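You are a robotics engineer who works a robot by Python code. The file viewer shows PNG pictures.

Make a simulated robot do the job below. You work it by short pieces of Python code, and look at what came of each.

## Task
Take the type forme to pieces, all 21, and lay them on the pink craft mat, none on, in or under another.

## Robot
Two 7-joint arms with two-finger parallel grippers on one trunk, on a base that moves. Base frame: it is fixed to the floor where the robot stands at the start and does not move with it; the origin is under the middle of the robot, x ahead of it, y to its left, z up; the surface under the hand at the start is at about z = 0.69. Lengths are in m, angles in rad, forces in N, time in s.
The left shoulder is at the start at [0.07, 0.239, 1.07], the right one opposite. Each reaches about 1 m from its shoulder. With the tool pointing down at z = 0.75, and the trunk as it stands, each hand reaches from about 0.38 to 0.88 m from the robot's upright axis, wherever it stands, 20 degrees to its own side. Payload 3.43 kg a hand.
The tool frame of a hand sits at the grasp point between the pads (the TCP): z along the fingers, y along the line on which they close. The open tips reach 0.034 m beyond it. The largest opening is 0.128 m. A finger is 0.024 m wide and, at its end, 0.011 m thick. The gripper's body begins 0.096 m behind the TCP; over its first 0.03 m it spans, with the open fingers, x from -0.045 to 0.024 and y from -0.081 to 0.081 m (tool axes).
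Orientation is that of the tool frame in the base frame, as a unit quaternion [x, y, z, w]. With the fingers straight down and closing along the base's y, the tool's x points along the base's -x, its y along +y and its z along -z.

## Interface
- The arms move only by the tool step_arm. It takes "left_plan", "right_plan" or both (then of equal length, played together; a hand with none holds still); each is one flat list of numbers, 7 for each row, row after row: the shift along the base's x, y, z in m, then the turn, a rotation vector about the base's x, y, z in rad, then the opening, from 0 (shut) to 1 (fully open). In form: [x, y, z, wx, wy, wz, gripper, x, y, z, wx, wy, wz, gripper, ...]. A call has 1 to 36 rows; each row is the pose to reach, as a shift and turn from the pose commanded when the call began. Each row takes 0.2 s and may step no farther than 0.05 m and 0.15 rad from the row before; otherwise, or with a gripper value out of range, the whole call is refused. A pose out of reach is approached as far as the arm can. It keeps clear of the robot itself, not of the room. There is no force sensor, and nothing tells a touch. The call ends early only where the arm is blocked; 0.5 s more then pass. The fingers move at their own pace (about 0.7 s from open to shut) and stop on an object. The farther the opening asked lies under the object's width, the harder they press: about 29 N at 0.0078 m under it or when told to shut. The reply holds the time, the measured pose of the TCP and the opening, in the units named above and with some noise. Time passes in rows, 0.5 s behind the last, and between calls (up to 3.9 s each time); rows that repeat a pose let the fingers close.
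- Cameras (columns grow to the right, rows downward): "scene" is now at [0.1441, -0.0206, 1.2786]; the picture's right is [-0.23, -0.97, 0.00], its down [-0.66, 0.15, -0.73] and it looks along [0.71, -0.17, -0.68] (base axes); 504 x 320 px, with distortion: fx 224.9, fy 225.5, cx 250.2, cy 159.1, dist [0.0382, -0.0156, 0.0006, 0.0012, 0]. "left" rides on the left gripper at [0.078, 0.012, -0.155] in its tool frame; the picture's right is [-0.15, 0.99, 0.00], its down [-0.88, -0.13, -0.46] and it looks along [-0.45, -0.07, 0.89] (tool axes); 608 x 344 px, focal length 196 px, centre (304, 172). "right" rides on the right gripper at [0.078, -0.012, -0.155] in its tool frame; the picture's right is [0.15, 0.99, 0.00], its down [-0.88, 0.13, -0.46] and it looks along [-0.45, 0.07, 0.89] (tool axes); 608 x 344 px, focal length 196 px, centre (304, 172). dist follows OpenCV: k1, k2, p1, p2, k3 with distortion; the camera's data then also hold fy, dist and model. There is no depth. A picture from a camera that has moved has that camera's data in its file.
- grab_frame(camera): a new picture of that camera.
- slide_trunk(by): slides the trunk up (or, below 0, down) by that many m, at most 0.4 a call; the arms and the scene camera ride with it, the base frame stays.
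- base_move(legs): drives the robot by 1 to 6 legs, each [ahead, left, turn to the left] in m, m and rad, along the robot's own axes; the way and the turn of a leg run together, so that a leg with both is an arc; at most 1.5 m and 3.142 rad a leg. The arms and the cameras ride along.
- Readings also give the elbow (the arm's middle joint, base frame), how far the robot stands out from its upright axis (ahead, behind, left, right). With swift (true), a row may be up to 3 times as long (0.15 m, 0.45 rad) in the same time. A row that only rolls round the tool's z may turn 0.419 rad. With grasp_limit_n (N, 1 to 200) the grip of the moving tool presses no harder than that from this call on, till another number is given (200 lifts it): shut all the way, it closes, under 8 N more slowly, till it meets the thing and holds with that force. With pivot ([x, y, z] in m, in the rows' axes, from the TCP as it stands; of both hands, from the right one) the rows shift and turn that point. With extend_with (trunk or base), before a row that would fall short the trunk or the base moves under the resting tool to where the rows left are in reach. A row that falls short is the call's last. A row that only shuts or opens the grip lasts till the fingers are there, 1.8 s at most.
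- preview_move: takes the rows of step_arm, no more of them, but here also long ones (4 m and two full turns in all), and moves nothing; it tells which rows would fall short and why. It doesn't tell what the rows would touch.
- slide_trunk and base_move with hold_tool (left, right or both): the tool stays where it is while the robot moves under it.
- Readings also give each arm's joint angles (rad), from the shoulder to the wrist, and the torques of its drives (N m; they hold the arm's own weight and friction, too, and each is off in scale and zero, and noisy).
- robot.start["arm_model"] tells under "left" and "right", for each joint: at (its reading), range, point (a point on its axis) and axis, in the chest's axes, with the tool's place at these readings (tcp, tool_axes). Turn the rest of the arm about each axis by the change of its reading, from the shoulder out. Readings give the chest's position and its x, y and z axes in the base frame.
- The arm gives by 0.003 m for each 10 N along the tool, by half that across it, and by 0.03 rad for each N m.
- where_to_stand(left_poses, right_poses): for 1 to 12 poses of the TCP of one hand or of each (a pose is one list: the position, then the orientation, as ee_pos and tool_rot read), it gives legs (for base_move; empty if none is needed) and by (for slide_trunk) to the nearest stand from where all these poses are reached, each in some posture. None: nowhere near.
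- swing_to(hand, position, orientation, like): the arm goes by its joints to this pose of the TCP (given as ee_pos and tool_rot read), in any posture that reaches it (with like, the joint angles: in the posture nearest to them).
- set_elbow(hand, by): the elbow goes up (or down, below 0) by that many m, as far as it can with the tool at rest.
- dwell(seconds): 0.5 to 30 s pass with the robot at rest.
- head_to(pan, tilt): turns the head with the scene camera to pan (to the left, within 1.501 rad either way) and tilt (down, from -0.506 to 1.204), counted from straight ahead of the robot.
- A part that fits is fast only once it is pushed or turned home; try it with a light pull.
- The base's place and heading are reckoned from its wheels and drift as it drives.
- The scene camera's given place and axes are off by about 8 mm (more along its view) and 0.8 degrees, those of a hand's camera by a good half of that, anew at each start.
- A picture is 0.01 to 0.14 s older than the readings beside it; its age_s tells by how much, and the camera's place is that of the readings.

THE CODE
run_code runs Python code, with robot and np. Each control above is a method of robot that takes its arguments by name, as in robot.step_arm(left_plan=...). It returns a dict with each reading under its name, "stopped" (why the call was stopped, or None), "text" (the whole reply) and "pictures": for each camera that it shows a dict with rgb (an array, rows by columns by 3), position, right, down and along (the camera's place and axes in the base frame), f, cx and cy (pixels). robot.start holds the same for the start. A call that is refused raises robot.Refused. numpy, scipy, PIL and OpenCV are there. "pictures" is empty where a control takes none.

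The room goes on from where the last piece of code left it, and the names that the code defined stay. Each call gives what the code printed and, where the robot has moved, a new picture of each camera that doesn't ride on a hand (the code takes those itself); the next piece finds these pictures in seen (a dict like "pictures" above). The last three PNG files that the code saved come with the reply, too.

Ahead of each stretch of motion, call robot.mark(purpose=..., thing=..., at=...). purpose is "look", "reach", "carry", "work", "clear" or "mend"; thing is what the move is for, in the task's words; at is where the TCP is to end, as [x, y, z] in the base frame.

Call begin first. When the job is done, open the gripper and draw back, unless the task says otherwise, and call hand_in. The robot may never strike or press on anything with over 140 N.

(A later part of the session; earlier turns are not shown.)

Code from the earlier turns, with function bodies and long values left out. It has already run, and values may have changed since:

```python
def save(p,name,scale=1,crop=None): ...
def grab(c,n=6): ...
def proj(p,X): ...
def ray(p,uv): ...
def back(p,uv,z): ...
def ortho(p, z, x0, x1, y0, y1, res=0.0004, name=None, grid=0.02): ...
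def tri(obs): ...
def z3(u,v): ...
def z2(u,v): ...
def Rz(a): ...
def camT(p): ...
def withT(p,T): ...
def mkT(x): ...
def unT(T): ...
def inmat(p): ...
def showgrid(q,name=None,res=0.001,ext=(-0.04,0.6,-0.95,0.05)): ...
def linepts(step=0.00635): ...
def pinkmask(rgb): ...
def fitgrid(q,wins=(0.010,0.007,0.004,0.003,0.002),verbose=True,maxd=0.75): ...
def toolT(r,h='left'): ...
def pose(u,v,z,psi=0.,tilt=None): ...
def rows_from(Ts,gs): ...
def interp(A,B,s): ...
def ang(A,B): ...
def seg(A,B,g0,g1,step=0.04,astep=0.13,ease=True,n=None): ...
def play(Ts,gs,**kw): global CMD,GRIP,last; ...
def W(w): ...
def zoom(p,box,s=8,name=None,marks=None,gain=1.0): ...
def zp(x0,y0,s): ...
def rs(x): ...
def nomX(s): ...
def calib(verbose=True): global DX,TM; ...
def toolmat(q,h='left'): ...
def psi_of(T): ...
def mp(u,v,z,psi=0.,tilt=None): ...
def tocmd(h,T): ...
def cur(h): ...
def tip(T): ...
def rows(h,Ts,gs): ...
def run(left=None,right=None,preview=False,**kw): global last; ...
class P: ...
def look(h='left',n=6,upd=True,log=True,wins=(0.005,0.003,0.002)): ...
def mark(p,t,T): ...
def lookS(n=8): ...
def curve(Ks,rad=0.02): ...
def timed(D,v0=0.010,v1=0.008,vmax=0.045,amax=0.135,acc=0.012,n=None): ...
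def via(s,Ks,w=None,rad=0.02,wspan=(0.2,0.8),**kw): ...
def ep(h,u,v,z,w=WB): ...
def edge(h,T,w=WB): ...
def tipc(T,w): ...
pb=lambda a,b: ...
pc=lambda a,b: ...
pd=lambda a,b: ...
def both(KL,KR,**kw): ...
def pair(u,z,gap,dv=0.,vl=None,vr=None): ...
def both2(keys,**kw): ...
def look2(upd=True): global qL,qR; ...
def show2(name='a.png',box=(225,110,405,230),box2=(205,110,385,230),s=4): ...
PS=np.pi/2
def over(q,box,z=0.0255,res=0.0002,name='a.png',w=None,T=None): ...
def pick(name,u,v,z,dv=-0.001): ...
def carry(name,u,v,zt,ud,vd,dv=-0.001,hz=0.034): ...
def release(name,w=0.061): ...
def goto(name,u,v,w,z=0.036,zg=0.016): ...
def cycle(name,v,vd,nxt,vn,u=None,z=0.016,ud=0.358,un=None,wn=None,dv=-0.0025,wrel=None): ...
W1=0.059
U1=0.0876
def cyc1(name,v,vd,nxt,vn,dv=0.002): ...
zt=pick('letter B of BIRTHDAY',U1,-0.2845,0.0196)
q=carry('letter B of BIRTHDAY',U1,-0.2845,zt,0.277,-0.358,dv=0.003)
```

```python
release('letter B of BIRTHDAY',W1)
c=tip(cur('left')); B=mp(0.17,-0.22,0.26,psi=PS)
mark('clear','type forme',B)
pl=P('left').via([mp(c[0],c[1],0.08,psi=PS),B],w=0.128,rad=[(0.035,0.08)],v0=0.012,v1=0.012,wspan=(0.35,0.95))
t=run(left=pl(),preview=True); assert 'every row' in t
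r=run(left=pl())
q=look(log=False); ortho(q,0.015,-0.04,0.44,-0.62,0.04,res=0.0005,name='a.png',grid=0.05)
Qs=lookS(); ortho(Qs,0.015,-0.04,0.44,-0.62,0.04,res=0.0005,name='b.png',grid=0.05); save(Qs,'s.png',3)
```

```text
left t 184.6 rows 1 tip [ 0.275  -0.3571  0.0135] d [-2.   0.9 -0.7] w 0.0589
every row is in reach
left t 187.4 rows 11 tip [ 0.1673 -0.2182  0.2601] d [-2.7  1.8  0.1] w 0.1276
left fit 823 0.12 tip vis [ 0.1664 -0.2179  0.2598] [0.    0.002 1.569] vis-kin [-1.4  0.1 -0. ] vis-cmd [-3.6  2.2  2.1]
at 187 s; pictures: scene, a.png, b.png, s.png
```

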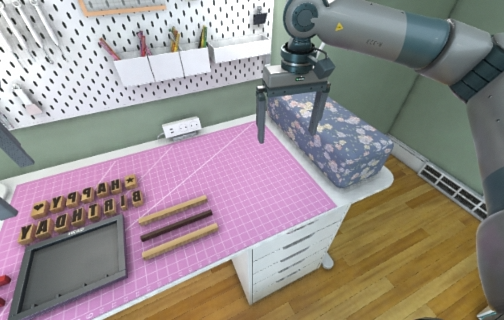

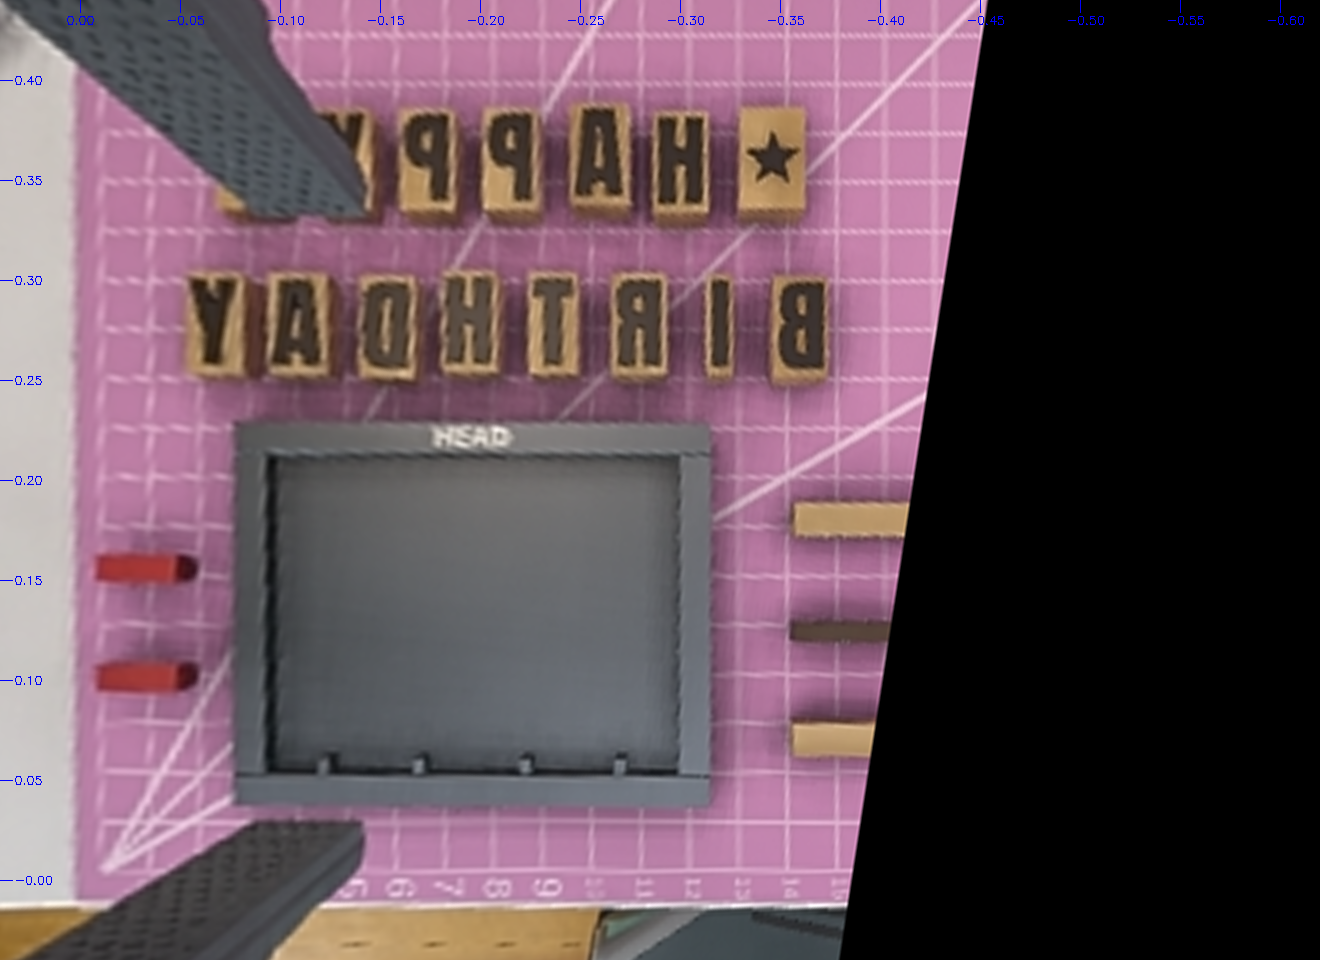

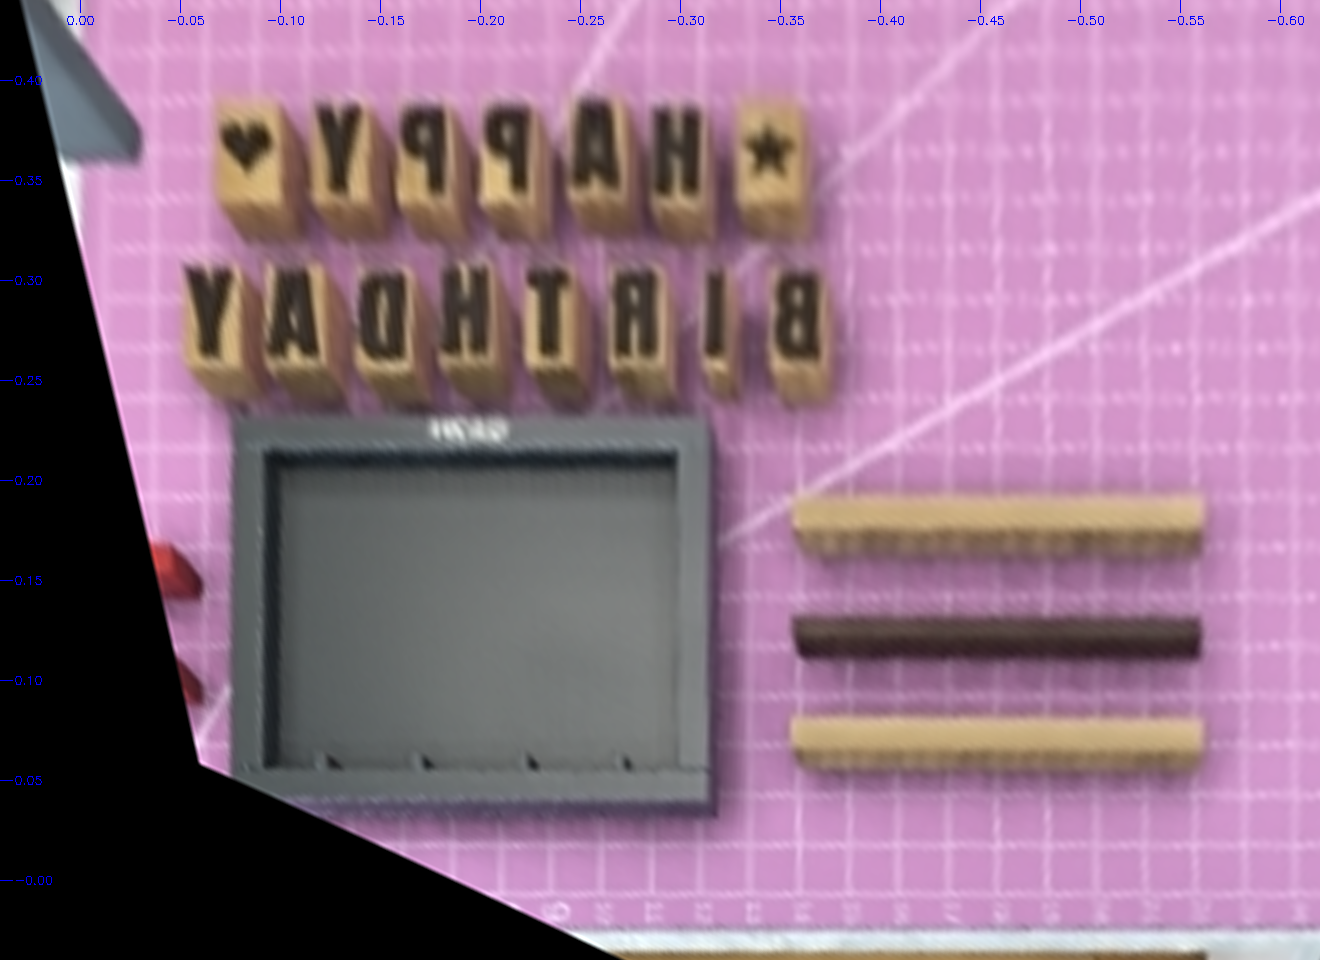

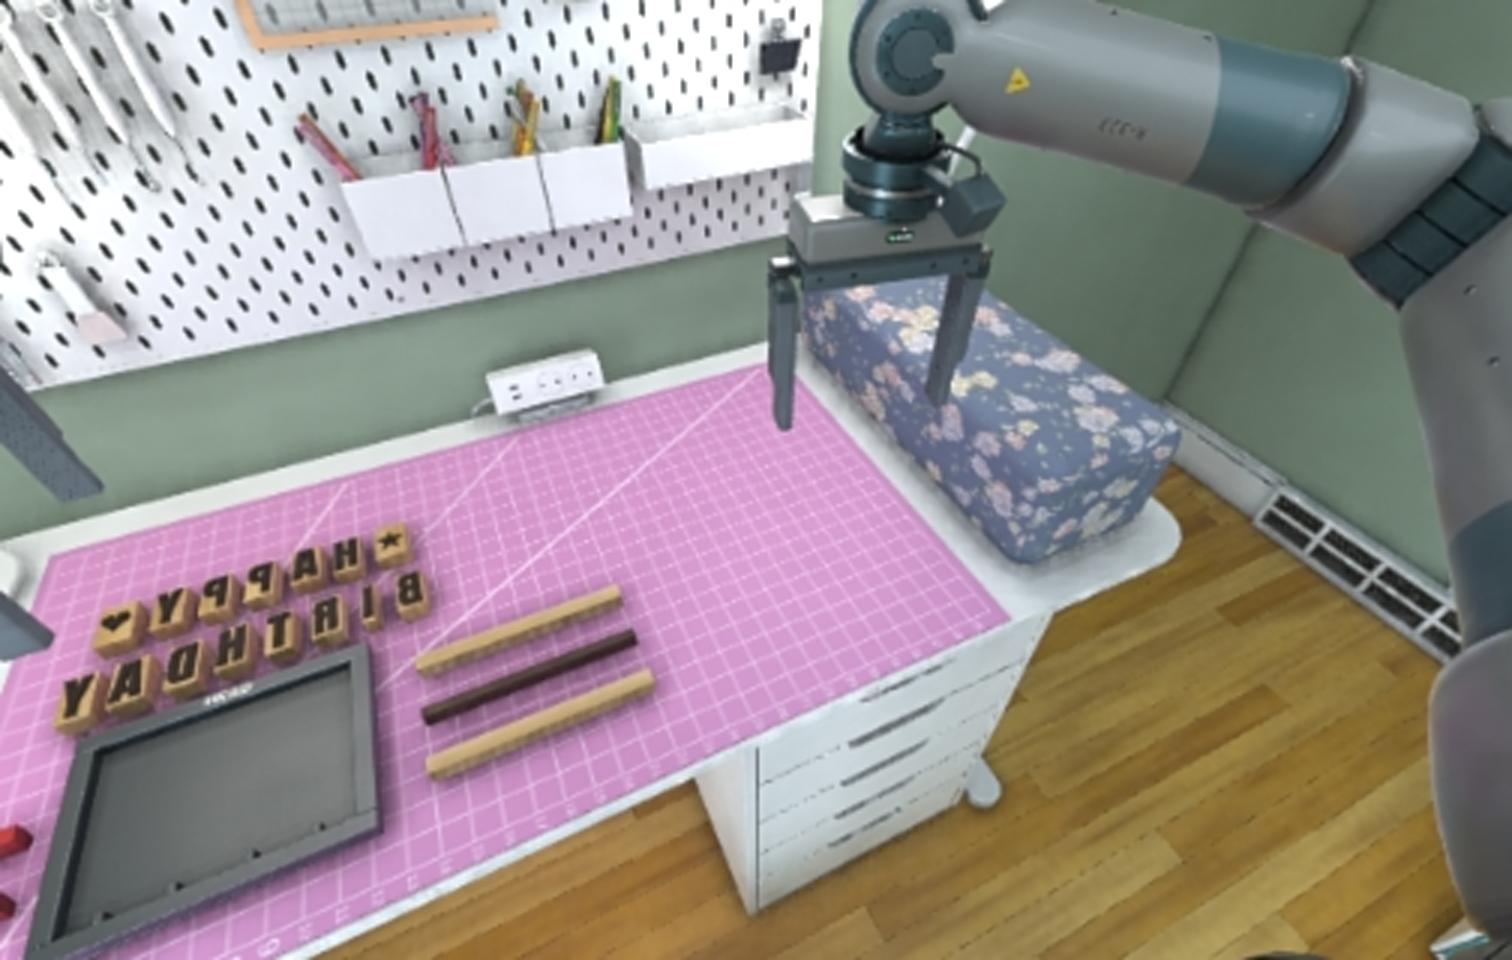

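Request:
hand_in()

```text
Handed in.
```

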